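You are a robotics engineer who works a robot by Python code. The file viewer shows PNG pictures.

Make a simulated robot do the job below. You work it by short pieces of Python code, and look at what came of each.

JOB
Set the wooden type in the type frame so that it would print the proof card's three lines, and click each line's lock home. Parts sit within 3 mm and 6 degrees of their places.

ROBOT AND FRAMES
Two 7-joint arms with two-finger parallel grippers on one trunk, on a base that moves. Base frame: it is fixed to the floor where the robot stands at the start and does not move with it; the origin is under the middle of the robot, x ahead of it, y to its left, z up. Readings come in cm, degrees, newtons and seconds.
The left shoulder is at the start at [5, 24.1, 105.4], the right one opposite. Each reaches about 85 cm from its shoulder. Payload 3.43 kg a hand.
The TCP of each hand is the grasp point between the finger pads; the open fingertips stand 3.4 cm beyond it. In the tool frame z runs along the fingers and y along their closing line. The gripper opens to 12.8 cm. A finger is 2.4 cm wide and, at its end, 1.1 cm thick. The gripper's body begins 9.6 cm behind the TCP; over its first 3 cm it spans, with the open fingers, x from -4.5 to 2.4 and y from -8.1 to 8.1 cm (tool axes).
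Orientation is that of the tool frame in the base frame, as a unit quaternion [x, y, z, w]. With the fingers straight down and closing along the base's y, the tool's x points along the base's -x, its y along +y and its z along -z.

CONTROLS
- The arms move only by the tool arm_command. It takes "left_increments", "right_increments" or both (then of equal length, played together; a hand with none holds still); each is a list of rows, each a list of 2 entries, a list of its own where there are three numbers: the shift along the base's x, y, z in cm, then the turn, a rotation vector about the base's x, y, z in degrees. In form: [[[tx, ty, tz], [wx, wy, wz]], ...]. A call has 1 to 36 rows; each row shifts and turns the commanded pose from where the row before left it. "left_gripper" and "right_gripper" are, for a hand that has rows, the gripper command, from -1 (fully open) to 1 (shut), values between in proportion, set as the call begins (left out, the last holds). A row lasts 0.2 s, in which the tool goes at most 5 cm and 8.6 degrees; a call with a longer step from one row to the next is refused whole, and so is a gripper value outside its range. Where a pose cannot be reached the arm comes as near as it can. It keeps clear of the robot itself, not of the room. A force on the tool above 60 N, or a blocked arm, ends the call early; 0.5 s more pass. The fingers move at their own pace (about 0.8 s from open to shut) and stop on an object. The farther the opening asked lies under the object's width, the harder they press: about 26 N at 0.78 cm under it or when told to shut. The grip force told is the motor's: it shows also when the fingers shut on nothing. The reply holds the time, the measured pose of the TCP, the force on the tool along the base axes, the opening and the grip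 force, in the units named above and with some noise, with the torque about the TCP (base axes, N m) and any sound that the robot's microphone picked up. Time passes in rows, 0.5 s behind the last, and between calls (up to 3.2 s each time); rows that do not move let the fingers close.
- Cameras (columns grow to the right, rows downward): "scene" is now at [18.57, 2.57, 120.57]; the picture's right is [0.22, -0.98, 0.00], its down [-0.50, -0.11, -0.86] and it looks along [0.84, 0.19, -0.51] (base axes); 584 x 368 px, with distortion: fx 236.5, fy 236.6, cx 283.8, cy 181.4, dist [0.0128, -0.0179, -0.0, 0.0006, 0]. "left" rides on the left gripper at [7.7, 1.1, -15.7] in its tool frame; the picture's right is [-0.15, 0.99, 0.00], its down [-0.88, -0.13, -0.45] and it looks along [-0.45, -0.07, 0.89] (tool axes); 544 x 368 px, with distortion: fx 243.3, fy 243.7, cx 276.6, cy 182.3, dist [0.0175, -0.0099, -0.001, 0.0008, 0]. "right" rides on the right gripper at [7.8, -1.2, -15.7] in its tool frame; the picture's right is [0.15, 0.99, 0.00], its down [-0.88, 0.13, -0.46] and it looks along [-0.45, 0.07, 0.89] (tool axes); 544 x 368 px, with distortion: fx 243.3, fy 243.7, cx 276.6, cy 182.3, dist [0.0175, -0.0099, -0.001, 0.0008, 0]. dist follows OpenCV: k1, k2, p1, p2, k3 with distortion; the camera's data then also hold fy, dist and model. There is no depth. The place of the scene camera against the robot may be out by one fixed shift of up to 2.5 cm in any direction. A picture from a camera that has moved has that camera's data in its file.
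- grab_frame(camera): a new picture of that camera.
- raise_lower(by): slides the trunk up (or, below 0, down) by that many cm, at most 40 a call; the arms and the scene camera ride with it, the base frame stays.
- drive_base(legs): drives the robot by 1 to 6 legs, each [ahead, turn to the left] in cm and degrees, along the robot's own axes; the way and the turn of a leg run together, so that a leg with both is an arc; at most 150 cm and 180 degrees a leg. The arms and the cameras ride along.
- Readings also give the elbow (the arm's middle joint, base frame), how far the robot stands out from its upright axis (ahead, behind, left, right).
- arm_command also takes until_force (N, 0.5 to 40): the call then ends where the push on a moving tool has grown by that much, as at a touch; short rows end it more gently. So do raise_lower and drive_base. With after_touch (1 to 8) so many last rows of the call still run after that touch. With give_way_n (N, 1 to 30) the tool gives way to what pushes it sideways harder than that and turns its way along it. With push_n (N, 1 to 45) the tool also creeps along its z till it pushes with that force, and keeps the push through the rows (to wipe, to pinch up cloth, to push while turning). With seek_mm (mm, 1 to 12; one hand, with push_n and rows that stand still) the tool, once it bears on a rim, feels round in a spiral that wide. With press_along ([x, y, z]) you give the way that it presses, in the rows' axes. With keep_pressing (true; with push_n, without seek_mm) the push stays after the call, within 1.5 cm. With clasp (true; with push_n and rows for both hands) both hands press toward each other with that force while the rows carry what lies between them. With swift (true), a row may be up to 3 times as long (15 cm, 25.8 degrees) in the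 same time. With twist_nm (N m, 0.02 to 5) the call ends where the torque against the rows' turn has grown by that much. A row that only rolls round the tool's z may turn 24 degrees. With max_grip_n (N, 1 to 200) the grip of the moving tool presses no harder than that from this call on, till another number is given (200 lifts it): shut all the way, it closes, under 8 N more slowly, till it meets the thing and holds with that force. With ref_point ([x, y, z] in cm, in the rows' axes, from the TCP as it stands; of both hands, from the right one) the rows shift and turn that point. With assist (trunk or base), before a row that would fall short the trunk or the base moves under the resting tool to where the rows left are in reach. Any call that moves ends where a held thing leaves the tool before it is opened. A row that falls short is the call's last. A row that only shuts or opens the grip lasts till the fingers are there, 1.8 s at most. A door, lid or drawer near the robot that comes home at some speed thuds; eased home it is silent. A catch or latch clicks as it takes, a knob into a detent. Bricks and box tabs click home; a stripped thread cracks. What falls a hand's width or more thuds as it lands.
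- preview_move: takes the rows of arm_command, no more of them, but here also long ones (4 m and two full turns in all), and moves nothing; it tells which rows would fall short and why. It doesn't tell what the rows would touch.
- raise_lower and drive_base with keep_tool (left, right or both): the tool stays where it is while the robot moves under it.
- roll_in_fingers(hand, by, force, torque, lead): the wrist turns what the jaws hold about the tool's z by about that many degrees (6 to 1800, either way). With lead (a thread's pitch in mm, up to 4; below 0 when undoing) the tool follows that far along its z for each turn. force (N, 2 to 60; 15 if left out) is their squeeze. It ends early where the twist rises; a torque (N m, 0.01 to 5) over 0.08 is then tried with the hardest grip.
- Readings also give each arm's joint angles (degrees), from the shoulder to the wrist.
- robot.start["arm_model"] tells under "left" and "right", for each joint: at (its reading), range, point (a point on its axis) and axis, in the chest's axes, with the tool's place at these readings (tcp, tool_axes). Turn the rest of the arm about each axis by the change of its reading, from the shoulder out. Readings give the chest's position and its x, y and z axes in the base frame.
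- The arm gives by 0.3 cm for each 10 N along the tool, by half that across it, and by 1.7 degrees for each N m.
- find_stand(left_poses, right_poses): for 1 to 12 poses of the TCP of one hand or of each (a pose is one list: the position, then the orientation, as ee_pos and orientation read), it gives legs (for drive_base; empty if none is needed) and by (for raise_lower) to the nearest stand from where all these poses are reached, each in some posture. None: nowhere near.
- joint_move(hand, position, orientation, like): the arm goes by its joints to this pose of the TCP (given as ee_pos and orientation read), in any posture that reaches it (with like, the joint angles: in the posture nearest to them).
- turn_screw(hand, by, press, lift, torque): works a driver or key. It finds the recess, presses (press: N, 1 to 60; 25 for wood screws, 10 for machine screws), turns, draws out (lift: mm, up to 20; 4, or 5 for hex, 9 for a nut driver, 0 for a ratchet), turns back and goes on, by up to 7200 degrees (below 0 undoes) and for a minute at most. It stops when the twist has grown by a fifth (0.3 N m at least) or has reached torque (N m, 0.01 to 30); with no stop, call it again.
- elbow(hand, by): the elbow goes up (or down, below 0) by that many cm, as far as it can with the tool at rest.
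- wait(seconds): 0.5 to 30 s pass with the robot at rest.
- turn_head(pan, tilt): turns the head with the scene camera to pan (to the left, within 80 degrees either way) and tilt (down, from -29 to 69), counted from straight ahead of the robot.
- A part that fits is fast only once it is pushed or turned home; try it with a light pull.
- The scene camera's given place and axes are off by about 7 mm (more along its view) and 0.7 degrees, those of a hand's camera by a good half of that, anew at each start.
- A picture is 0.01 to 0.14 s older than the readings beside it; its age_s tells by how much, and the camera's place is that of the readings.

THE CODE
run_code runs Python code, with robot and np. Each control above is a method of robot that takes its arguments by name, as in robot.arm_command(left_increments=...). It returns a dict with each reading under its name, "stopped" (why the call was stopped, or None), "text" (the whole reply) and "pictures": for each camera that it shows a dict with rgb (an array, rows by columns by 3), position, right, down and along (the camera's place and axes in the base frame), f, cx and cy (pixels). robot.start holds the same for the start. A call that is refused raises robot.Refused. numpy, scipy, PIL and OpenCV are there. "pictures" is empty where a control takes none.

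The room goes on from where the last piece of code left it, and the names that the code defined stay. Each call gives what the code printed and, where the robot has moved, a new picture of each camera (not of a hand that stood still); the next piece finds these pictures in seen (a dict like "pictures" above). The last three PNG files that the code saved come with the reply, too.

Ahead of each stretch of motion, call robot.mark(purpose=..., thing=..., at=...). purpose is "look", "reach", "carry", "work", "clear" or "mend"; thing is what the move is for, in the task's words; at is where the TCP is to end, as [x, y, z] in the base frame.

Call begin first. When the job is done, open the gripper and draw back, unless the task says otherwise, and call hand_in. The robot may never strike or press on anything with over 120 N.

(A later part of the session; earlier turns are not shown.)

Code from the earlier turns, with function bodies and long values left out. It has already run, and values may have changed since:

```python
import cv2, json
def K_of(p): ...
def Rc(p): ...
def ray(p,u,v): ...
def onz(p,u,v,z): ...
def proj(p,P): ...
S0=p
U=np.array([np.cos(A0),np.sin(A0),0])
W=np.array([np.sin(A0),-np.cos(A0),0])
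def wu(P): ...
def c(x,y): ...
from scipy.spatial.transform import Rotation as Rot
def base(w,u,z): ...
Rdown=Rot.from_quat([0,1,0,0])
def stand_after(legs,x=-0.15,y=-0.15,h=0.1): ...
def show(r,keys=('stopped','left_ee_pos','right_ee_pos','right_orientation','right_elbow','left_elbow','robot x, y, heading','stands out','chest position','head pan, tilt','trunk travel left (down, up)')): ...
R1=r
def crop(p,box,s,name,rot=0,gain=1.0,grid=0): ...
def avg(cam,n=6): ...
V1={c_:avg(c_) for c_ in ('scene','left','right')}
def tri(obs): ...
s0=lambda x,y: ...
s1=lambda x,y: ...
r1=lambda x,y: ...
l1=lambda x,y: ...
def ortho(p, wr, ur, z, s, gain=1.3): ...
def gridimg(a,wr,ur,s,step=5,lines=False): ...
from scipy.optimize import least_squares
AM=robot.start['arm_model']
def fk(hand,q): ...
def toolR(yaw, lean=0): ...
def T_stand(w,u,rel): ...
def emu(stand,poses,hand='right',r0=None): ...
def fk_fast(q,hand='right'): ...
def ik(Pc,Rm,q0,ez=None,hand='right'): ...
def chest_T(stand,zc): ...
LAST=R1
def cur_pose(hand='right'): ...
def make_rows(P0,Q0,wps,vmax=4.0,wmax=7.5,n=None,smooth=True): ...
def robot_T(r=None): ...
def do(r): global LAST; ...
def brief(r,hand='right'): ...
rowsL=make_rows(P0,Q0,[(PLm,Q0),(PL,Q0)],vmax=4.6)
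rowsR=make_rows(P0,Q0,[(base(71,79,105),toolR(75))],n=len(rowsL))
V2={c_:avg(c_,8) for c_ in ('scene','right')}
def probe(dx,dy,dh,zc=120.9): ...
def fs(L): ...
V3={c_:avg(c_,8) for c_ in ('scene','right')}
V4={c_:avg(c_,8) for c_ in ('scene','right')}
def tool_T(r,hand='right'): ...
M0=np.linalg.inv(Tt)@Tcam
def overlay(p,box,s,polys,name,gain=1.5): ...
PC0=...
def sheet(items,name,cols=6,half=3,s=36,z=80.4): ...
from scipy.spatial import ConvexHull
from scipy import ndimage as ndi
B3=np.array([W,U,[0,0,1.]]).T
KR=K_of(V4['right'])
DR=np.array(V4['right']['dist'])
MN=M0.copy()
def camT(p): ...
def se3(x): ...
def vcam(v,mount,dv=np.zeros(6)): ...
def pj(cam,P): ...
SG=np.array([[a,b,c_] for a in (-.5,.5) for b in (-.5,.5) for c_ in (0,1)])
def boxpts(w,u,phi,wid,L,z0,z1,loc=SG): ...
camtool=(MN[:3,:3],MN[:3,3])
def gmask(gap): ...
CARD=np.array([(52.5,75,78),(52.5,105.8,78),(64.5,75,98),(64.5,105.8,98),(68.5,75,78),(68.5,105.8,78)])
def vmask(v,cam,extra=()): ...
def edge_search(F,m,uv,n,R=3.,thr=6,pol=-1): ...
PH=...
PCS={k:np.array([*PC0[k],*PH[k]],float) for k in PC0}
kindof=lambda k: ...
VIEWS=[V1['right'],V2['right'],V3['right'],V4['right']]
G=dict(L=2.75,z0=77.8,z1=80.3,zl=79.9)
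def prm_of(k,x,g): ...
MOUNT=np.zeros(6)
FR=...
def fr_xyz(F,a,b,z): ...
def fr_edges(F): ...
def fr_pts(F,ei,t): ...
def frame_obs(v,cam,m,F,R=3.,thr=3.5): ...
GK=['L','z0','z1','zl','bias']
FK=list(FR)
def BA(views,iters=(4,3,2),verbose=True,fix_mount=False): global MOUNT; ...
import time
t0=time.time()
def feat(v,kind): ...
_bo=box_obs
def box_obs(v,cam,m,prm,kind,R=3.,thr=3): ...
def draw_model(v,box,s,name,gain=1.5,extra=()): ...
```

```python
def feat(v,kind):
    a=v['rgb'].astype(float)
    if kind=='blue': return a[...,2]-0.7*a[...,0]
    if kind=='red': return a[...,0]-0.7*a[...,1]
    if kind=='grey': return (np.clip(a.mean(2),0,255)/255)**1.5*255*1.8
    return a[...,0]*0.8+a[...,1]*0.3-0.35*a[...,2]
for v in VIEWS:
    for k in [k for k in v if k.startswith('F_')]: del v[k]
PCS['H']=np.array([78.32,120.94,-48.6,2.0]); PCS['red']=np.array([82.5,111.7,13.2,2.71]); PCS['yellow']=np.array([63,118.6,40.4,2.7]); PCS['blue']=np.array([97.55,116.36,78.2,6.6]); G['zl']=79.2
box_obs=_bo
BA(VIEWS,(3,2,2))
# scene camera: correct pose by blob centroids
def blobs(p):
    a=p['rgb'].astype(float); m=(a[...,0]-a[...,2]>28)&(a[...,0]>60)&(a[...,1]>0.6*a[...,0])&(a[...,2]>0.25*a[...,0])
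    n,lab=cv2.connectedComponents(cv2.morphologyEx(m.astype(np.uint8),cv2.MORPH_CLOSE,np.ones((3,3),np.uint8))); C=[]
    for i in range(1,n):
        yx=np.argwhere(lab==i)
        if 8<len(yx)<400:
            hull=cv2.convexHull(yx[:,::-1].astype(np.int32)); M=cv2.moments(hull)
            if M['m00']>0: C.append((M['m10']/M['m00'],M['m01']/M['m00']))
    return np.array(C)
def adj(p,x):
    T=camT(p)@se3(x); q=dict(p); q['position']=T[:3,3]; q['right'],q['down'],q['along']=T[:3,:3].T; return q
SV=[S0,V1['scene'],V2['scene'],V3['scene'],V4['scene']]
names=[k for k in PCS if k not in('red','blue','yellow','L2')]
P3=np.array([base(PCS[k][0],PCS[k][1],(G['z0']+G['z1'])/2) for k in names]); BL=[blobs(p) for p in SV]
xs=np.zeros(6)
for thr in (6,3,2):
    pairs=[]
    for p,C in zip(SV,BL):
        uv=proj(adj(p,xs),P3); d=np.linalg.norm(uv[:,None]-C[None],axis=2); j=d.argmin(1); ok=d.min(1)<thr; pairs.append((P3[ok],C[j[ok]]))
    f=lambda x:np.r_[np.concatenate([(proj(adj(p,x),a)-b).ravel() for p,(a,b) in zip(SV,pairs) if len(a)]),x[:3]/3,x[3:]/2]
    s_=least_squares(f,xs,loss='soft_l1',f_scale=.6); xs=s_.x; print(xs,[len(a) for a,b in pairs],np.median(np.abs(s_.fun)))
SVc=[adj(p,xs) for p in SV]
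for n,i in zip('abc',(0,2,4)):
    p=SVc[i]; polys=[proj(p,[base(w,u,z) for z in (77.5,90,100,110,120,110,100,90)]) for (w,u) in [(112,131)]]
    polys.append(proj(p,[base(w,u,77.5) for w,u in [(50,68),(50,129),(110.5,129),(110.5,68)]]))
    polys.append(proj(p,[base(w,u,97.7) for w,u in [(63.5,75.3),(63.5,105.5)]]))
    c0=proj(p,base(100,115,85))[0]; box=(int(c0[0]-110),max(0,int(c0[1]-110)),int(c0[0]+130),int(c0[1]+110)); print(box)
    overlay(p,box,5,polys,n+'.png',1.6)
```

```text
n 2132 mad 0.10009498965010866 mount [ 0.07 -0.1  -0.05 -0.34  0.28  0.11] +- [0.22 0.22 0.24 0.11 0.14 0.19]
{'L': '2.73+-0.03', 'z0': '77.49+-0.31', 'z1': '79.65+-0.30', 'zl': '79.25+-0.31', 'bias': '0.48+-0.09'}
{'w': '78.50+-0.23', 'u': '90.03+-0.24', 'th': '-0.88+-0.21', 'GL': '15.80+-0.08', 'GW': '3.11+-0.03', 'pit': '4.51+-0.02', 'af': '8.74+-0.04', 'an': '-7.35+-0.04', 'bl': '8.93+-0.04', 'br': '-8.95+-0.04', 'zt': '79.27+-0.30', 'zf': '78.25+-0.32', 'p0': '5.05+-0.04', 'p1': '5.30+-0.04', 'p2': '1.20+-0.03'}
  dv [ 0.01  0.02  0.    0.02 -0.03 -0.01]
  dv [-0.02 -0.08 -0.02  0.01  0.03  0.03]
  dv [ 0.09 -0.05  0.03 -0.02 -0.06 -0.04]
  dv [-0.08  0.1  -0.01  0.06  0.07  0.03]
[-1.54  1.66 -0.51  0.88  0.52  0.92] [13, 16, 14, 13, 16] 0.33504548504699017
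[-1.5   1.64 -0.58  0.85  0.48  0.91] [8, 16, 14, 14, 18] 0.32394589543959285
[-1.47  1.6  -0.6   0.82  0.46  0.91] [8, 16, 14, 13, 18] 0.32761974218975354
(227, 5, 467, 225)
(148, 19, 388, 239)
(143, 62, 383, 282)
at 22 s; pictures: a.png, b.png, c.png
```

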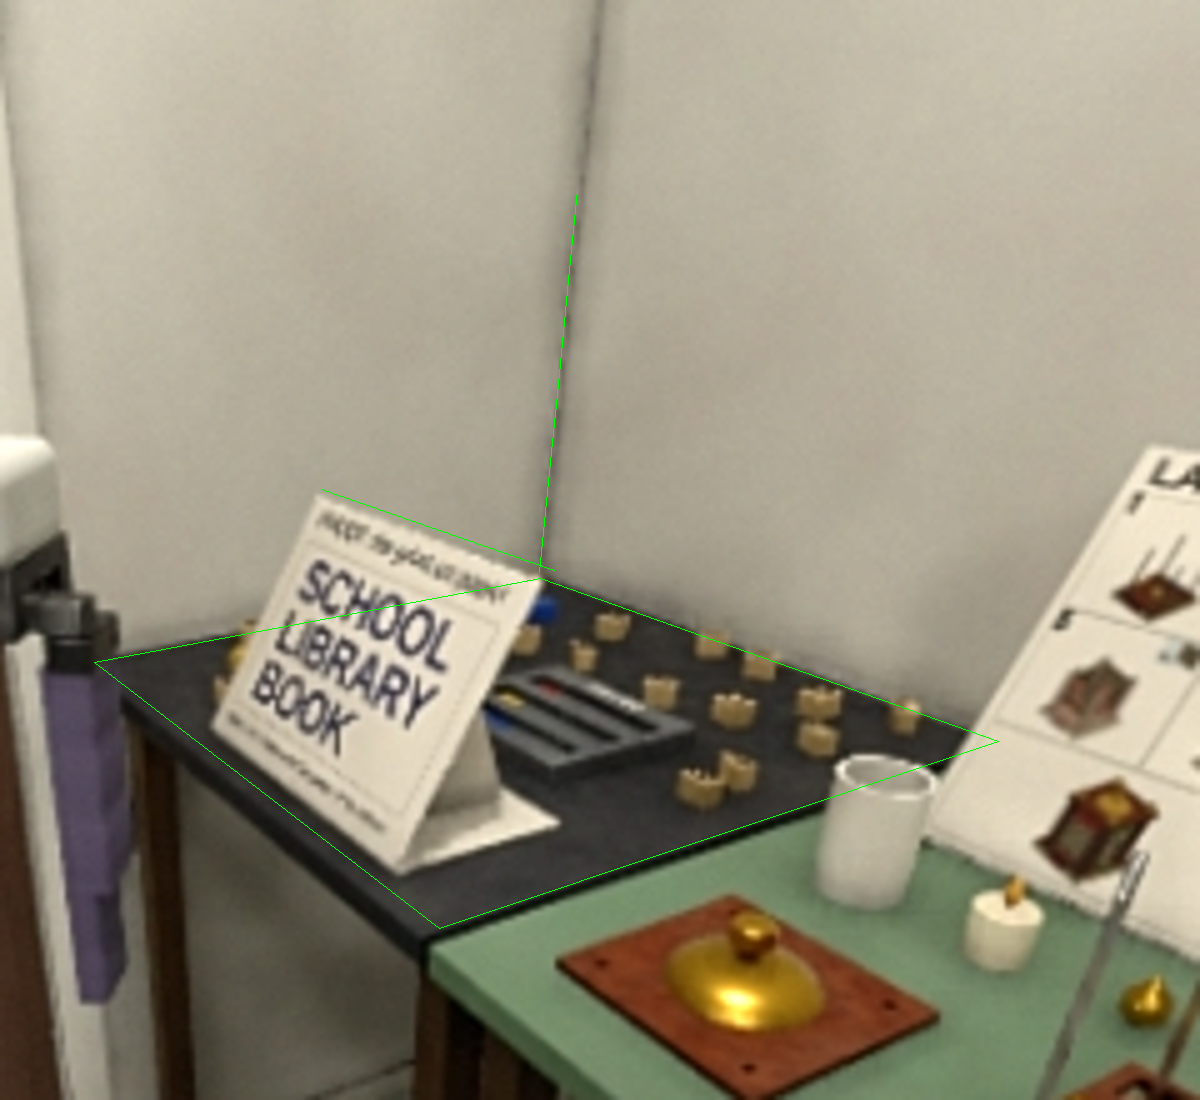

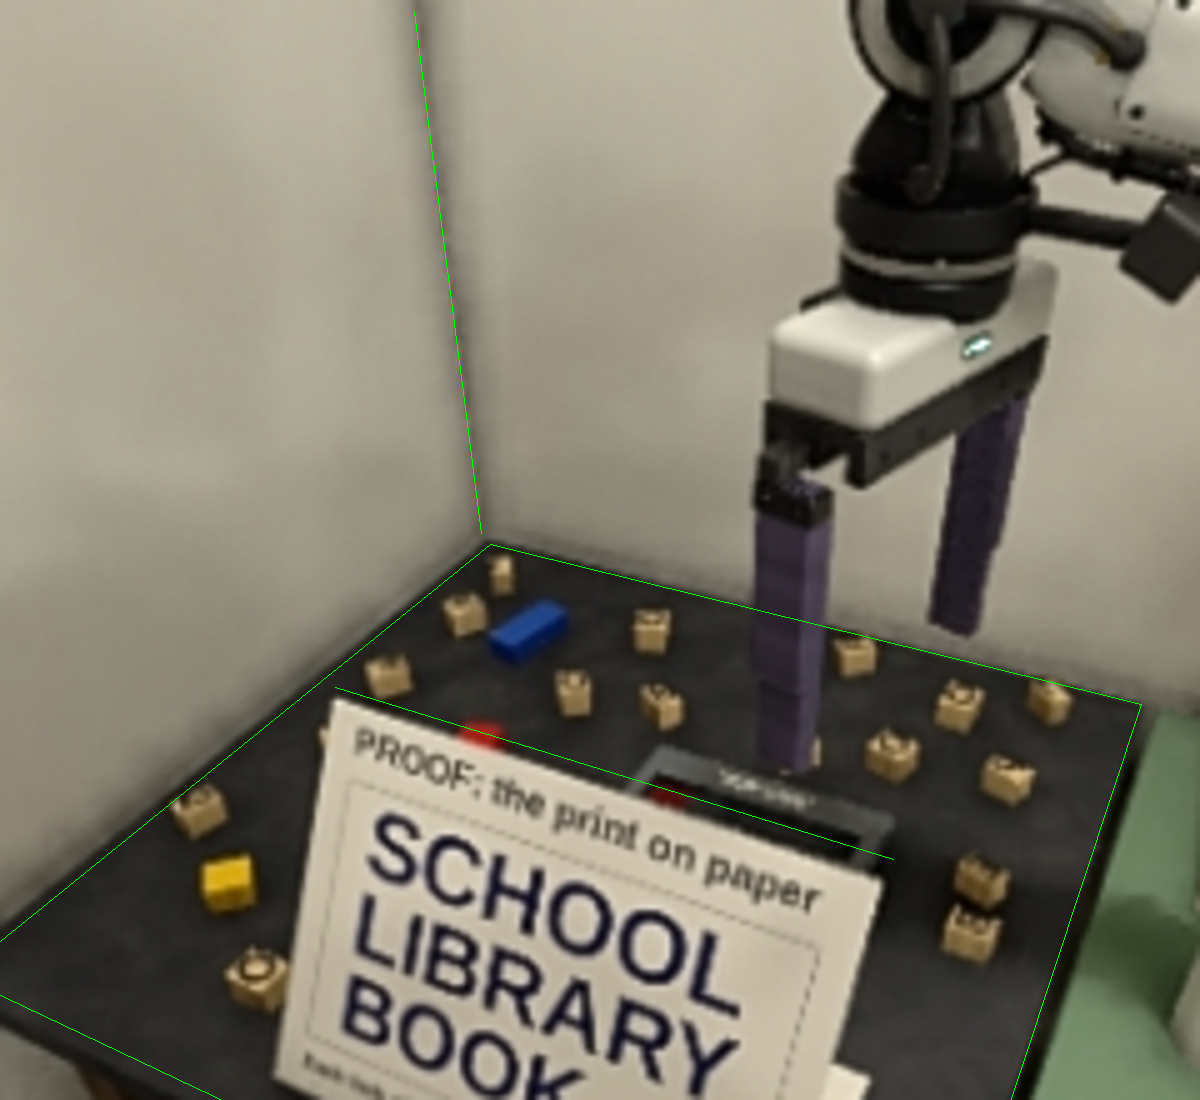

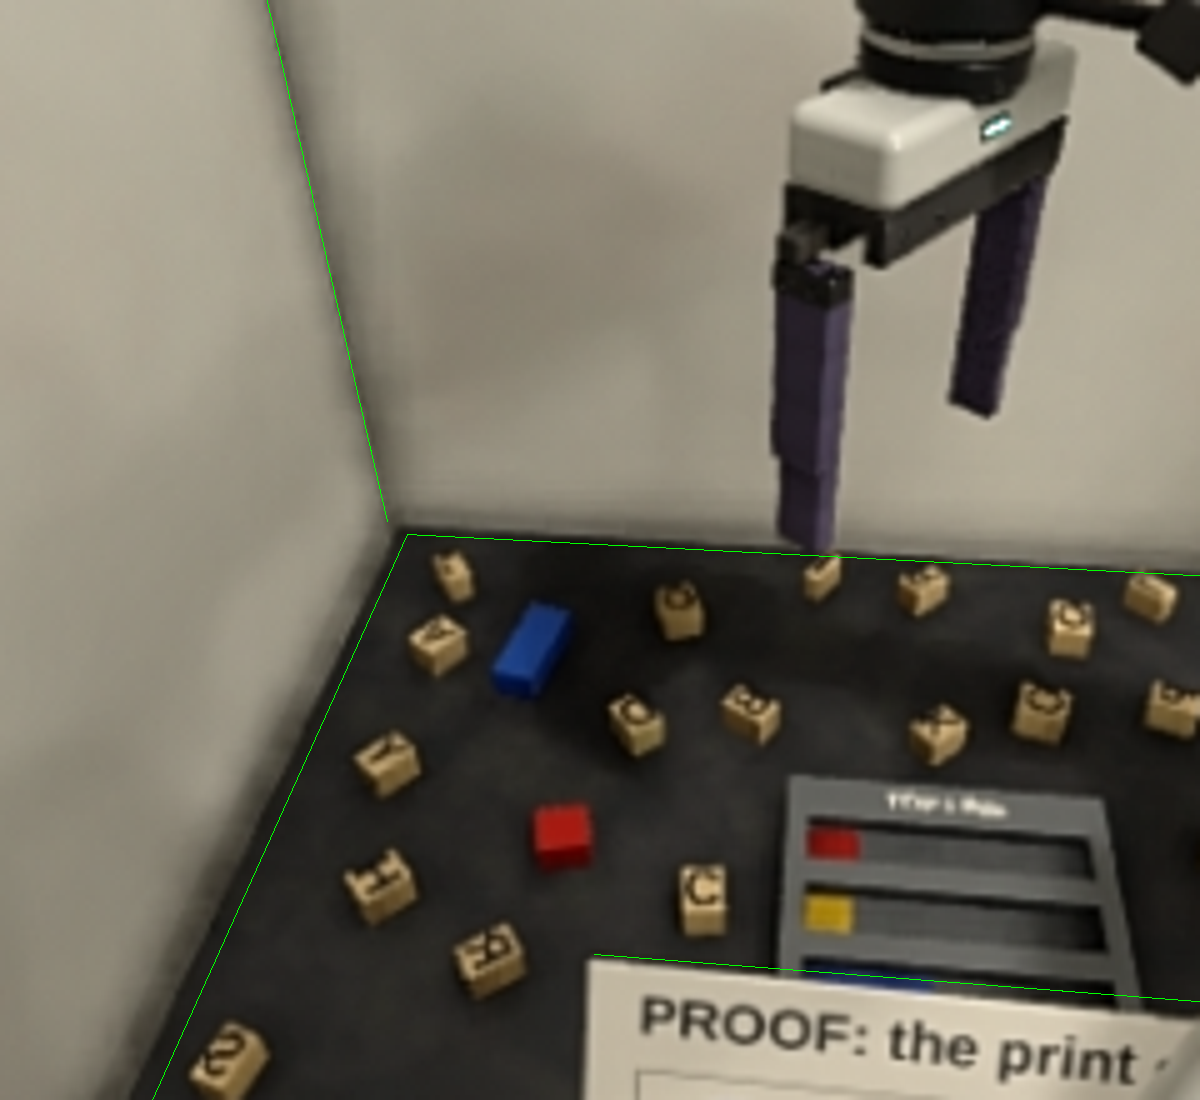

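```python
def _rot(a,t):
    K=np.array([[0,-a[2],a[1]],[a[2],0,-a[0]],[-a[1],a[0],0]]); return np.eye(3)+np.sin(t)*K+(1-np.cos(t))*K@K
_A={h:(np.array(AM[h]['point']),np.array([np.array(a)/np.linalg.norm(a) for a in AM[h]['axis']]),np.array(AM[h]['at']),np.array(AM[h]['tcp']),np.array(AM[h]['tool_axes']).T) for h in AM}
def fkJ(q,hand='right'):
    pt,ax,at,tcp,ta=_A[hand]; R=np.eye(3); t=np.zeros(3); P=np.zeros((7,3)); A=np.zeros((7,3))
    for i in range(7):
        P[i]=R@pt[i]+t; A[i]=R@ax[i]; Ri=_rot(ax[i],np.radians(q[i]-at[i])); t=t+R@(pt[i]-Ri@pt[i]); R=R@Ri
    p=R@tcp+t; J=np.vstack([np.cross(A,p-P).T,A.T*20]); return p,R@ta,P,J
def step_ik(q,p,Rm,hand='right',k0=0.,its=6,wts=None):
    RGh=np.array(AM[hand]['range']); q=q.copy(); wi=np.ones(7) if wts is None else np.array(wts,float)
    for it in range(its):
        p0,R0,P,J=fkJ(q,hand); e=np.r_[p-p0,Rot.from_matrix(Rm@R0.T).as_rotvec()*20]
        if np.linalg.norm(e)<0.01 and it>0: break
        w_=wi.copy()
        for _ in range(3):
            Jw=J*w_; Ji=(w_[:,None]*J.T)@np.linalg.inv(Jw@J.T+0.5*np.eye(6)); dq=np.degrees(Ji@e)
            if k0 and it==0: dq+=(np.eye(7)-Ji@J)@(-k0*(q-RGh.mean(1))/(RGh[:,1]-RGh[:,0])*2)
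            hit=((q+dq>RGh[:,1])|(q+dq<RGh[:,0]))&(w_>0)
            if not hit.any(): break
            w_[hit]=0
        dq*=min(1,15/max(1e-9,np.abs(dq).max())); q=np.clip(q+dq,RGh[:,0],RGh[:,1])
    p0,R0,P,J=fkJ(q,hand); return q,np.linalg.norm(np.r_[p-p0,Rot.from_matrix(Rm@R0.T).as_rotvec()*20])
def simrows(q,rows,Tch,hand='right',**kw):
    p,Rm,_,_=fkJ(q,hand); out=[]; Rb=Tch[:3,:3]
    for t,w_ in rows:
        for _ in range(2):
            p=p+Rb.T@np.array(t)/2; Rm=Rot.from_rotvec(np.radians(Rb.T@np.array(w_)/2)).as_matrix()@Rm; q,e=step_ik(q,p,Rm,hand,**kw)
        out.append((q,e))
    return out
Tch=np.eye(4); Tch[:3,:3]=np.array(R1['chest axes']).T
for k0 in (0,1,3):
    print(k0,np.round(simrows(np.array(R1['right_joint angles']),rowsR,Tch,k0=k0)[-1][0]),np.round(simrows(np.array(R1['left_joint angles']),rowsL,Tch,'left',k0=k0)[-1][0]))
print(LAST['right_joint angles'],LAST['left_joint angles'])
```

```text
0 [  95.   85.  -81.  106.  -86.  103. -159.] [ -31.   34.  -40.   50. -163.    6. -147.]
1 [  85.   85.  -71.  106.  -86.  104. -159.] [ -31.   34.  -40.   50. -162.    6. -148.]
3 [  76.   84.  -60.  106.  -87.  105. -159.] [ -31.   33.  -39.   50. -160.    6. -150.]
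[111.1, 85.0, -98.2, 105.8, -84.7, 101.9, -158.8] [-30.6, 33.6, -41.0, 49.8, -164.2, 5.8, -144.6]
at 22 s; pictures: none, as the robot has not moved
```

```python
def toolbox(T,xr,yr,zr):
    P=np.array([(x,y,z) for x in xr for y in yr for z in zr]); return P@T[:3,:3].T+T[:3,3]
def wire(p,P):
    uv=proj(p,P); return [uv[[0,1,3,2]],uv[[4,5,7,6]],uv[[0,1,5,4]],uv[[2,3,7,6]]]
Tt=tool_T(LAST); p=SVc[4]
polys=wire(p,toolbox(Tt,(-2.4,2.4),(-8.1,8.1),(-15,-9.6)))+wire(p,toolbox(Tt,(-1.2,1.2),(6.4,7.5),(-8,3.4)))+wire(p,toolbox(Tt,(-1.2,1.2),(-6.4,-7.5),(-8,3.4)))
overlay(p,(270,0,410,180),6,polys,'a.png',1.8)
Tl=tool_T(robot.start,'left'); p=S0
crop(S0,(100,0,280,220),5,'b.png',gain=1.8)
crop(V4['scene'],(270,0,410,180),6,'c.png',gain=1.8)
```

```text
at 22 s; pictures: a.png, b.png, c.png
```

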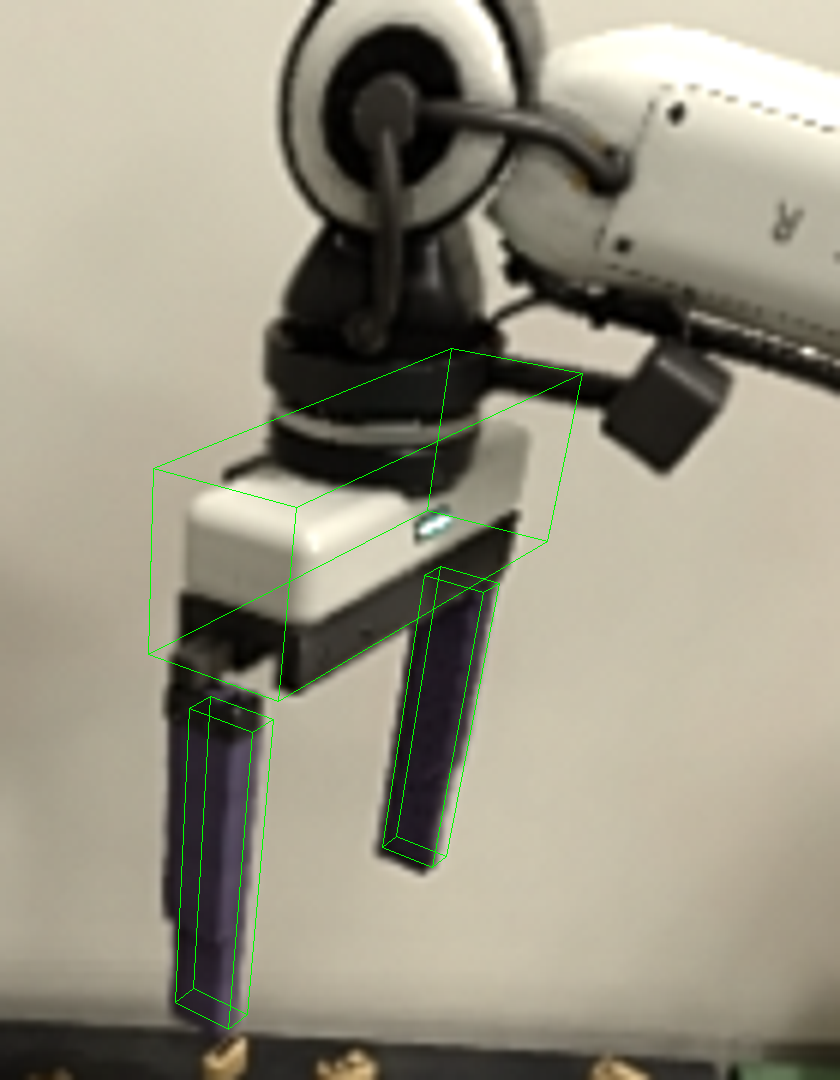

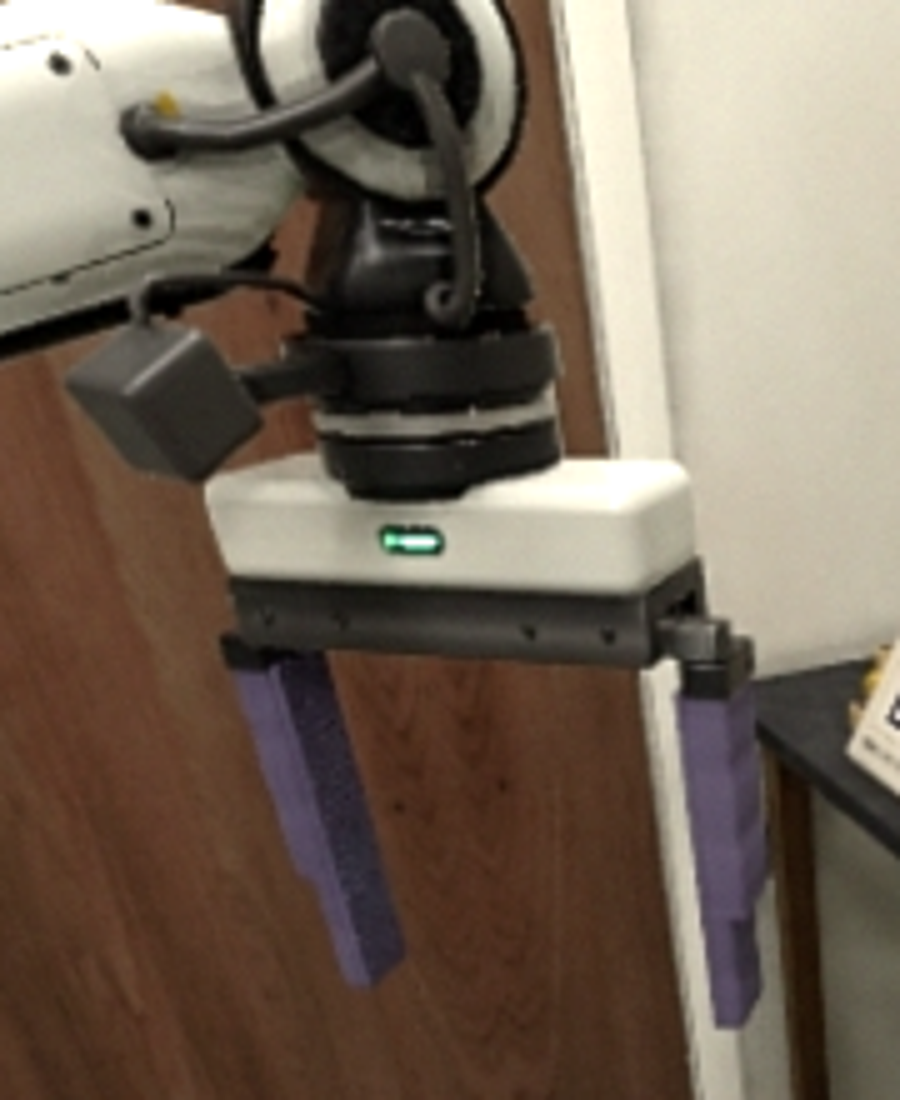

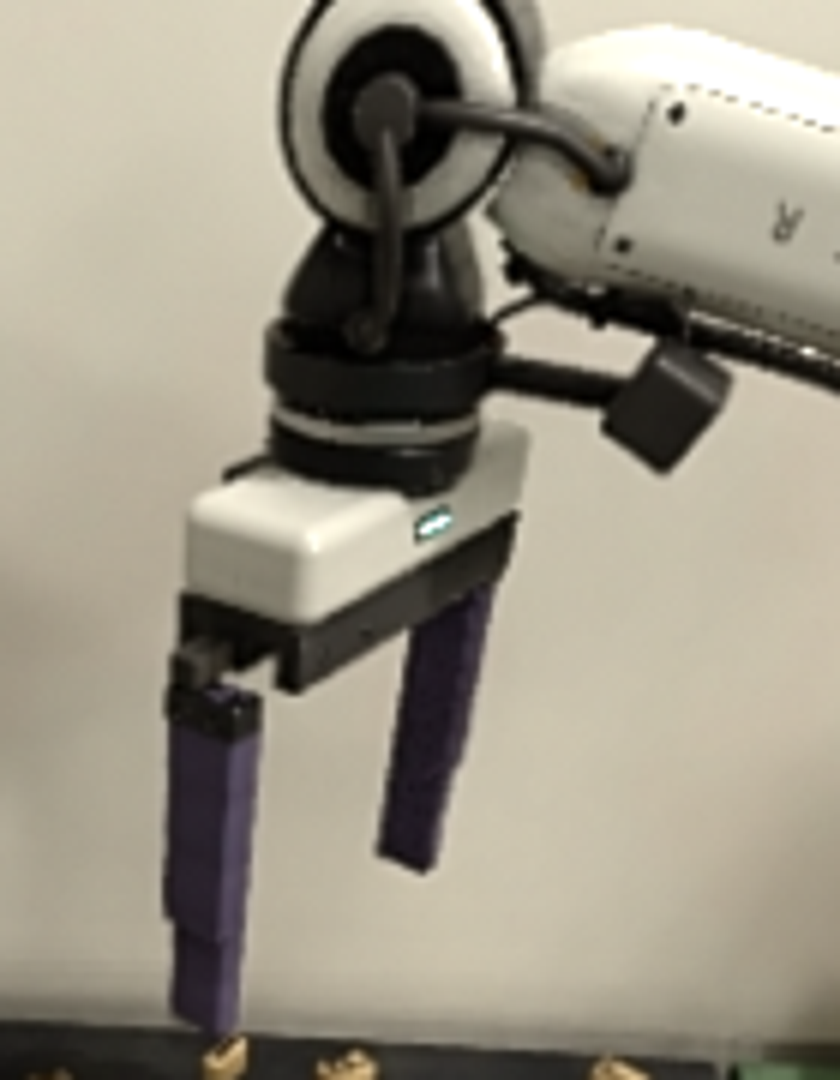

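```python
# rail corners from the hand camera
for q_ in [(92,228),(465,268)]:
    x=cv2.undistortPoints(np.array([[q_]],float),KR,DR)[0,0]; d=MN[:3,:3]@np.array([*x,1]); t=(-9.6-MN[2,3])/d[2]; print(MN[:3,3]+t*d)
def TR(yaw,lean=0,roll=0):  # tool rotation in table coords (w,u,z)
    return Rot.from_euler('z',yaw,degrees=True)*Rot.from_euler('y',-lean,degrees=True)*Rot.from_euler('x',roll,degrees=True)*Rdown
RB=Rot.from_matrix(B3)
def grid_box(xr,yr,zr,n=(2,2,2)): return np.array([(x,y,z) for x in np.linspace(*xr,n[0]) for y in np.linspace(*yr,n[1]) for z in np.linspace(*zr,n[2])])
def hand_spheres(gap):
    S=[np.c_[grid_box((-2.4,2.4),(-6.8,6.8),(-14.3,-9.6),(3,9,3)),np.zeros(81)],np.c_[grid_box((-4.5,-3),(-3,3),(-14.3,-9.6)),np.zeros(8)]]
    for sg in (1,-1): S.append(np.c_[grid_box((-1.3,1.3),(sg*gap/2,sg*(gap/2+1.8)),(-9.6,0),(2,2,5)),np.zeros(20)]); S.append(np.c_[grid_box((-1.2,1.2),(sg*gap/2,sg*(gap/2+1.1)),(1.7,3.4)),np.zeros(8)])
    S.append(np.array([(0,0,-15,3.7),(0,0,-18,3.8),(0,0,-23.6,5.5),(8.7,-1.3,-17.2,2.6),(5,-.7,-17.5,1.2)]))
    return np.vstack(S)
WALL_W,WALL_U=112.0,131.0
def d_card(P):
    # card: leaning sheet from (52.4,77.5) to (63.7,97.6), u 75..106, and its prop; treated as a solid wedge
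    poly=np.array([(52.2,77.5),(63.2,97.8),(63.9,97.5),(63.5,88),(68.3,78.2),(68.3,77.5)]); q=P[:,[0,2]]; d=np.full(len(P),1e9); ins=np.zeros(len(P),bool)
    for a,b in zip(poly,np.roll(poly,-1,0)):
        e=b-a; t=np.clip((q-a)@e/(e@e),0,1); d=np.minimum(d,np.linalg.norm(q-a-t[:,None]*e,axis=1))
        if a[1]!=b[1]: ins^=((a[1]>q[:,1])!=(b[1]>q[:,1]))&(q[:,0]<a[0]+(q[:,1]-a[1])*e[0]/e[1])
    d=np.where(ins,0,d); du=np.maximum(0,np.maximum(74.7-P[:,1],P[:,1]-106.3)); return np.hypot(d,du)
def d_lantern(P):
    lo=np.array([80,15,77.]); hi=np.array([104,63.5,108.]); d1=np.linalg.norm(np.maximum(0,np.maximum(lo-P,P-hi)),axis=1)
    lo=np.array([50,0,70.]); hi=np.array([84,64,90.]); d2=np.linalg.norm(np.maximum(0,np.maximum(lo-P,P-hi)),axis=1); return np.minimum(d1,d2)
def clear_hand(P,R_,gap):
    S=hand_spheres(gap); X=S[:,:3]@R_.as_matrix().T+P
    return dict(wall=float(min((WALL_W-X[:,0]-S[:,3]).min(),(WALL_U-X[:,1]-S[:,3]).min())),card=float((d_card(X)-S[:,3]).min()),lant=float((d_lantern(X)-S[:,3]).min()))
def chest_tab(r=None):
    T=robot_T(r); T2=np.eye(4); T2[:3,:3]=B3.T@T[:3,:3]; T2[:3,3]=B3.T@T[:3,3]; return T2
def clear_arm(q,Tc_):
    _,_,P,_=fkJ(q); P=P@Tc_[:3,:3].T+Tc_[:3,3]; t=np.linspace(0,1,9)[:,None]
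    X=np.vstack([P[1]+(P[3]-P[1])*t,P[3]+(P[5]-P[3])*t]); r=np.r_[np.full(9,7.),np.linspace(7,5.5,9)]
    return dict(awall=float(min((WALL_W-X[:,0]-r).min(),(WALL_U-X[:,1]-r).min())),acard=float((d_card(X)-r).min()),alant=float((d_lantern(X)-r).min())),P[3]
Tc_=chest_tab(); SH=Tc_[:3,:3]@np.array([5,-24.1,0])+Tc_[:3,3]; print('shoulder',SH)
for k in ['S','C','H','O1','O2','O3','O4','L1','L2','I','B1','B2','R1','R2','A','Y','K','red','yellow','blue']:
    w,u,phi,wid=PCS[k]; out=[]
    for opt,psi in (('a',phi-90),('b',phi+90)):
        best=None
        for lam in sorted(np.arange(-36,37,2),key=abs):
            R_=TR(psi,lam); tip=np.array([w,u,78.75+1.2*abs(np.sin(np.radians(lam)))]); P=tip-3.4*R_.as_matrix()[:,2]
            c_=clear_hand(P,R_,4.2); wr_=P-23.6*R_.as_matrix()[:,2]; d=np.linalg.norm((wr_-SH)[:2]); dz=SH[2]-wr_[2]
            if min(c_.values())>0.9 and d<60:
                fb=np.degrees(np.arctan2(*(wr_-SH)[[1,0]]))+np.degrees(np.arccos(min(1,np.hypot(d,dz)/61.2)))
                best=f"{opt}: psi {((psi+180)%360-180):.0f} lam {lam} clr {min(c_.values()):.1f} d {d:.1f}/{np.hypot(d,dz):.1f} psi-fb {((psi-fb+180)%360-180):.0f}"; break
        out.append(best or opt+': none')
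    print(f'{k:6s}',' | '.join(out))
```

```text
[ 2.26 -6.13 -9.6 ]
[ 2.39  6.03 -9.6 ]
shoulder [ 51.    81.32 120.77]
S      a: psi -107 lam -18 clr 0.9 d 38.7/41.9 psi-fb 137 | b: psi 73 lam 2 clr 1.0 d 46.1/48.5 psi-fb -34
C      a: psi 97 lam 0 clr 7.3 d 35.6/38.6 psi-fb 8 | b: psi -83 lam 0 clr 7.3 d 35.6/38.6 psi-fb -172
H      a: psi -138 lam -2 clr 1.2 d 47.2/49.5 psi-fb 130 | b: psi 42 lam 0 clr 3.4 d 48.1/50.4 psi-fb -48
O1     a: none | b: none
O2     a: psi -16 lam 0 clr 12.1 d 43.5/46.0 psi-fb -59 | b: psi 164 lam 0 clr 6.2 d 43.5/46.0 psi-fb 121
O3     a: psi -95 lam 0 clr 2.6 d 51.4/53.6 psi-fb -123 | b: psi 85 lam 0 clr 2.6 d 51.4/53.6 psi-fb 57
O4     a: psi -69 lam 0 clr 2.8 d 57.1/59.1 psi-fb -111 | b: psi 111 lam 0 clr 2.8 d 57.1/59.1 psi-fb 69
L1     a: psi 137 lam -18 clr 0.9 d 49.0/51.6 psi-fb 106 | b: psi -43 lam 10 clr 1.1 d 51.9/54.0 psi-fb -66
L2     a: none | b: none
I      a: psi -121 lam -24 clr 1.1 d 50.4/53.2 psi-fb -158 | b: psi 59 lam 24 clr 1.1 d 50.4/53.2 psi-fb 22
B1     a: psi -3 lam 0 clr 2.9 d 29.6/33.2 psi-fb -44 | b: psi 177 lam 0 clr 2.9 d 29.6/33.2 psi-fb 136
B2     a: psi -33 lam 0 clr 13.5 d 46.5/48.8 psi-fb -95 | b: psi 147 lam 0 clr 8.5 d 46.5/48.8 psi-fb 85
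R1     a: psi -143 lam 0 clr 8.2 d 40.1/42.9 psi-fb 117 | b: psi 37 lam 0 clr 2.3 d 40.1/42.9 psi-fb -63
R2     a: psi 42 lam 6 clr 0.9 d 53.1/55.2 psi-fb 9 | b: psi -138 lam -12 clr 1.3 d 50.8/53.1 psi-fb -174
A      a: psi 56 lam 6 clr 3.7 d 59.4/61.3 psi-fb 15 | b: psi -124 lam -12 clr 1.5 d 56.7/58.8 psi-fb 180
Y      a: psi -128 lam -12 clr 1.2 d 49.5/51.8 psi-fb 151 | b: psi 52 lam 0 clr 1.8 d 55.1/57.1 psi-fb -18
K      a: psi 44 lam 0 clr 13.5 d 41.9/44.5 psi-fb -12 | b: psi -136 lam 0 clr 12.0 d 41.9/44.5 psi-fb 168
red    a: psi -77 lam 0 clr 8.5 d 43.8/46.3 psi-fb -162 | b: psi 103 lam 0 clr 11.9 d 43.8/46.3 psi-fb 18
yellow a: psi -49 lam 0 clr 4.1 d 39.1/41.9 psi-fb -168 | b: psi 131 lam 0 clr 6.0 d 39.1/41.9 psi-fb 12
blue   a: psi -12 lam 0 clr 7.5 d 58.3/60.2 psi-fb -59 | b: psi 168 lam 0 clr 3.1 d 58.3/60.2 psi-fb 121
at 22 s; pictures: none, as the robot has not moved
```

```python
def gcmd(gap): return float(np.clip(1-gap/6.4,-1,1))
ST=dict(yaw=54.3)
def meas(r=None):
    r=r or LAST; P=B3.T@np.array(r['right_ee_pos']); R_=RB.inv()*Rot.from_quat(r['right_orientation']); return P,R_
def ypr(R_,near):
    y,l,ro=(R_*Rdown.inv()).as_euler('ZYX',degrees=True); y+=360*np.round((near-y)/360); return np.array([y,-l,ro])
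def tip_now():
    P,R_=meas(); return P+3.4*R_.as_matrix()[:,2],ypr(R_,ST['yaw'])
def poses_to_rows(poses):
    P,R_=meas(); rows=[]
    for tip,a in poses:
        R2=TR(*a); P2=np.array(tip)-3.4*R2.as_matrix()[:,2]
        rows.append([[float(x) for x in B3@(P2-P)],[float(x) for x in B3@(R2*R_.inv()).as_rotvec(degrees=True)]]); P,R_=P2,R2
    return rows
def trap(s,a,b,e=.22):
    t=np.clip((s-a)/(b-a),0,1); v=1/(1-e)
    return np.where(t<e,v*t*t/(2*e),np.where(t>1-e,1-v*(1-t)**2/(2*e),v*(t-e/2)))
def transfer(p1,a1,lift=3.6,zc=None,hw=(0,1),rw=(0,1),via=None,lw=None):
    p0,a0=tip_now(); p1=np.array(p1,float); a1=np.array(list(a1)+[0]*(3-len(a1)),float); pre=[]
    if lift: pre=[(p0+[0,0,lift*.3],a0),(p0+[0,0,lift],a0)]; p0=p0+[0,0,lift]
    bump=0 if zc is None else max(0,zc-(p0[2]+p1[2])/2)
    for N in range(3,35):
        s=np.arange(1,N+1)/N; h=trap(s,*hw,e=.35)[:,None]; r=trap(s,*rw,e=.12)[:,None]
        xy=p0+(p1-p0)*h
        if via is not None: xy[:,:2]+=4*h*(1-h)*(np.array(via)-(p0+p1)[:2]/2)
        xy[:,2]=p0[2]+(p1[2]-p0[2])*trap(s,0,1,.4)+bump*np.sin(np.pi*s)**.8
        A=a0+(a1-a0)*r
        if lw is not None: A[:,1:]=a0[1:]+(a1-a0)[1:]*trap(s,*lw,e=.3)[:,None]
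        poses=pre+list(zip(xy,A)); rows=np.array(poses_to_rows(poses))
        if np.linalg.norm(rows[:,0],axis=1).max()<3.6 and np.linalg.norm(rows[:,1],axis=1).max()<8.5: break
    return poses
def check(poses,gap,verbose=True):
    rows=poses_to_rows(poses); Tc_=chest_tab(); sim=simrows(np.array(LAST['right_joint angles'],float),rows,robot_T()); mins={}
    for i,((tip,a),(q,e)) in enumerate(zip(poses,sim)):
        R_=TR(*a); c_=clear_hand(np.array(tip)-3.4*R_.as_matrix()[:,2],R_,gap); ca,el=clear_arm(q,Tc_); c_.update(ca); c_['-err']=-e
        for k,v in c_.items():
            if k not in mins or v<mins[k][0]: mins[k]=(round(float(v),1),i)
    pv=robot.preview_move(right_increments=rows)['text']
    if verbose: print(len(rows),'rows',mins,'q_end',np.round(q),'elbow',el,'|',pv)
    ok=('every row' in pv) and min(v[0] for k,v in mins.items() if k!='-err')>=0.55
    return ok,mins,pv
def run(poses,gap=None,**kw):
    rows=poses_to_rows(poses)
    if gap is not None: kw['right_gripper']=gcmd(gap)
    r=do(robot.arm_command(right_increments=rows,**kw)); 
    ST['yaw']=ypr(meas()[1],poses[-1][1][0] if not r['stopped'] else ST['yaw'])[0]
    t,a=tip_now()
    print('stop:',r['stopped'],'| tip',t,'ang',a,'| elbow',wu(r['right_elbow']),'| q',np.round(r['right_joint angles']),'| gap',r['right_finger_gap'],'gf',r['right_grasp_force'],'| F',wu(r['right_force']),'| chest z',r['chest position'][2])
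    for k in r:
        if k not in R1 and 'joints allow' not in k and k!='stops so far': print('   ',k,':',r[k])
    return r
def mark(purpose,thing,tip,a):
    R_=TR(*a); robot.mark(purpose=purpose,thing=thing,at=[round(float(v),1) for v in B3@(np.array(tip)-3.4*R_.as_matrix()[:,2])])
print(tip_now())
w,u,phi,wid=PCS['B2']
poses=transfer([w,u,83.5],[phi-90,0],lift=0); check(poses,4.2)
```

```text
(array([ 87.96,  94.8 , 101.64]), array([54.23,  0.12,  0.11]))
12 rows {'wall': (13.5, 11), 'card': (18.9, 9), 'lant': (24.9, 0), 'awall': (13.7, 11), 'acard': (15.8, 11), 'alant': (7.7, 0), '-err': (-0.0, 11)} q_end [  91.   69. -110.   85.  -88.   71.  -77.] elbow [ 81.51  75.45 120.25] | every row is in reach
at 22 s; pictures: scene
```

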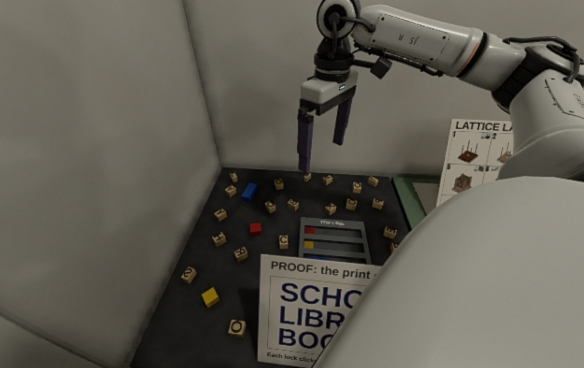

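```python
def snap(n=6):
    v=avg('right',n); v['gap']=LAST['right_finger_gap']; v['dv']=np.zeros(6); v['gone']=set(GONE); v['sig']=np.array([.04,.04,.04,.08,.08,.08]); v['extra']=(); v['pose']=meas(); return v
GONE=set()
poses=transfer([w,u,83.5],[phi-90,0],lift=0)
mark('reach','type B',[w,u,78.8],[phi-90,0])
run(poses,4.2)
v=snap(); VIEWS.append(v); draw_model(v,(0,0,544,300),2.7,'a.png',1.3)
```

```text
stop: None | tip [ 92.71 101.36  83.43] ang [-32.58  -0.2   -0.47] | elbow [ 81.52  75.62 120.14] | q [  88.   69. -107.   85.  -89.   72.  -77.] | gap 4.18 gf 0.0 | F [ 0.23 -0.34 -0.1 ] | chest z 121.16
at 25 s; pictures: scene, right, a.png
```

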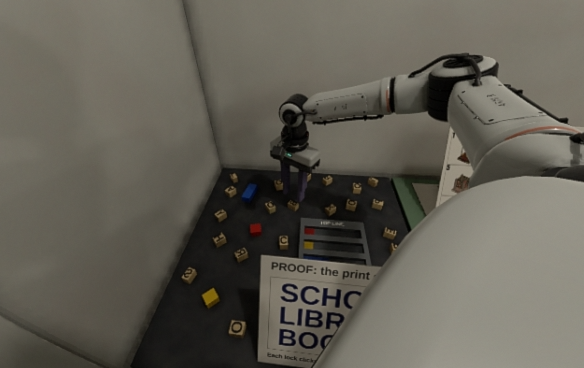

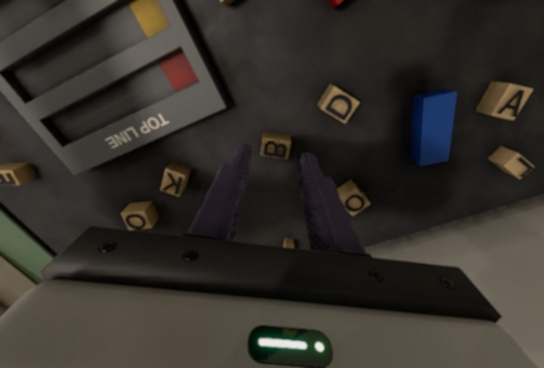

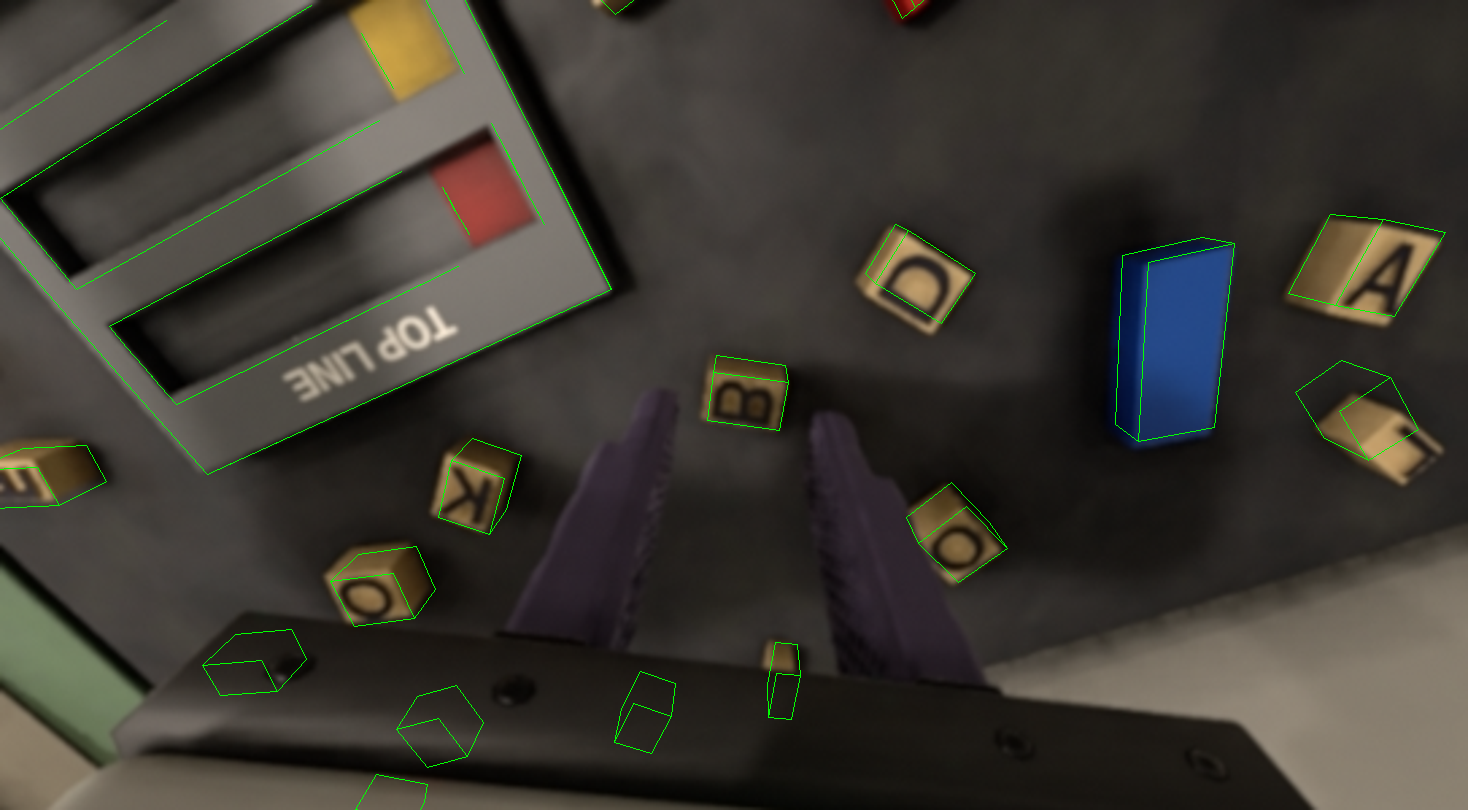

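```python
PCS['L2']=np.array([105,123.5,25,1.6]); 
for vv in VIEWS: vv['gone']=set(vv['gone'])|{'L2'}
BA(VIEWS,(4,3,2))
def corr(v):
    R_,t=vcam(v,MOUNT,v['dv']); q=dict(v); q['position']=B3@t; q['right'],q['down'],q['along']=(B3@R_).T; return q
wr,ur=(92,112),(112,130)
gridimg(ortho(corr(v),wr,ur,G['z1'],50,1.5),wr,ur,50,step=2).save('a.png')
wr,ur=(74,96),(78,106)
gridimg(ortho(corr(v),wr,ur,FR['zt'],45,1.8),wr,ur,45,step=2).save('b.png')
for k in PCS: print(k,PCS[k])
```

```text
n 2926 mad 0.11994874458015511 mount [ 0.14 -0.21 -0.11 -0.52  0.29  0.13] +- [0.08 0.13 0.22 0.08 0.11 0.18]
{'L': '2.80+-0.01', 'z0': '77.53+-0.26', 'z1': '79.72+-0.26', 'zl': '79.44+-0.26', 'bias': '0.19+-0.04'}
{'w': '78.44+-0.07', 'u': '90.06+-0.07', 'th': '-1.08+-0.20', 'GL': '15.75+-0.05', 'GW': '2.99+-0.01', 'pit': '4.51+-0.01', 'af': '8.80+-0.03', 'an': '-7.39+-0.02', 'bl': '8.98+-0.03', 'br': '-9.01+-0.03', 'zt': '79.30+-0.26', 'zf': '78.20+-0.26', 'p0': '5.02+-0.03', 'p1': '5.27+-0.03', 'p2': '1.17+-0.03'}
  dv [-0.01 -0.    0.03  0.01 -0.03 -0.04]
  dv [-0.03 -0.06 -0.07  0.01  0.03 -0.07]
  dv [ 0.11 -0.05  0.03 -0.01 -0.1  -0.21]
  dv [-0.07  0.07 -0.02  0.05  0.09 -0.14]
  dv [ 0.    0.    0.01  0.01 -0.03  0.3 ]
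S [ 67.74 125.36 -17.34   1.8 ]
C [ 78.9  103.37 186.47   2.04]
H [ 78.38 120.98 -48.08   2.17]
O1 [ 57.4  111.03  87.36   2.31]
O2 [94.31 83.28 74.05  2.43]
O3 [102.31  80.42  -5.13   2.35]
O4 [102.03 106.91  20.63   2.5 ]
L1 [ 106.01   74.42 -132.63    1.56]
L2 [105.  123.5  25.    1.6]
I [106.58  97.11 -30.6    1.15]
B1 [79.37 73.31 87.1   1.92]
B2 [ 92.85 101.45  57.51   1.85]
R1 [ 74.37 114.01 -53.51   1.96]
R2 [105.67  90.1  131.82   1.95]
A [ 97.46 122.65 145.05   2.23]
Y [ 86.93 123.14 -38.     1.98]
K [ 91.92  89.95 132.55   2.06]
D [ 91.26 108.76  37.03   1.63]
P [95.31 74.99 70.84  1.86]
E [84.29 74.   68.83  1.72]
red [ 82.52 111.68  12.71   2.78]
yellow [ 63.05 118.57  40.31   2.79]
blue [ 97.58 116.28  78.03   6.74]
at 25 s; pictures: a.png, b.png
```

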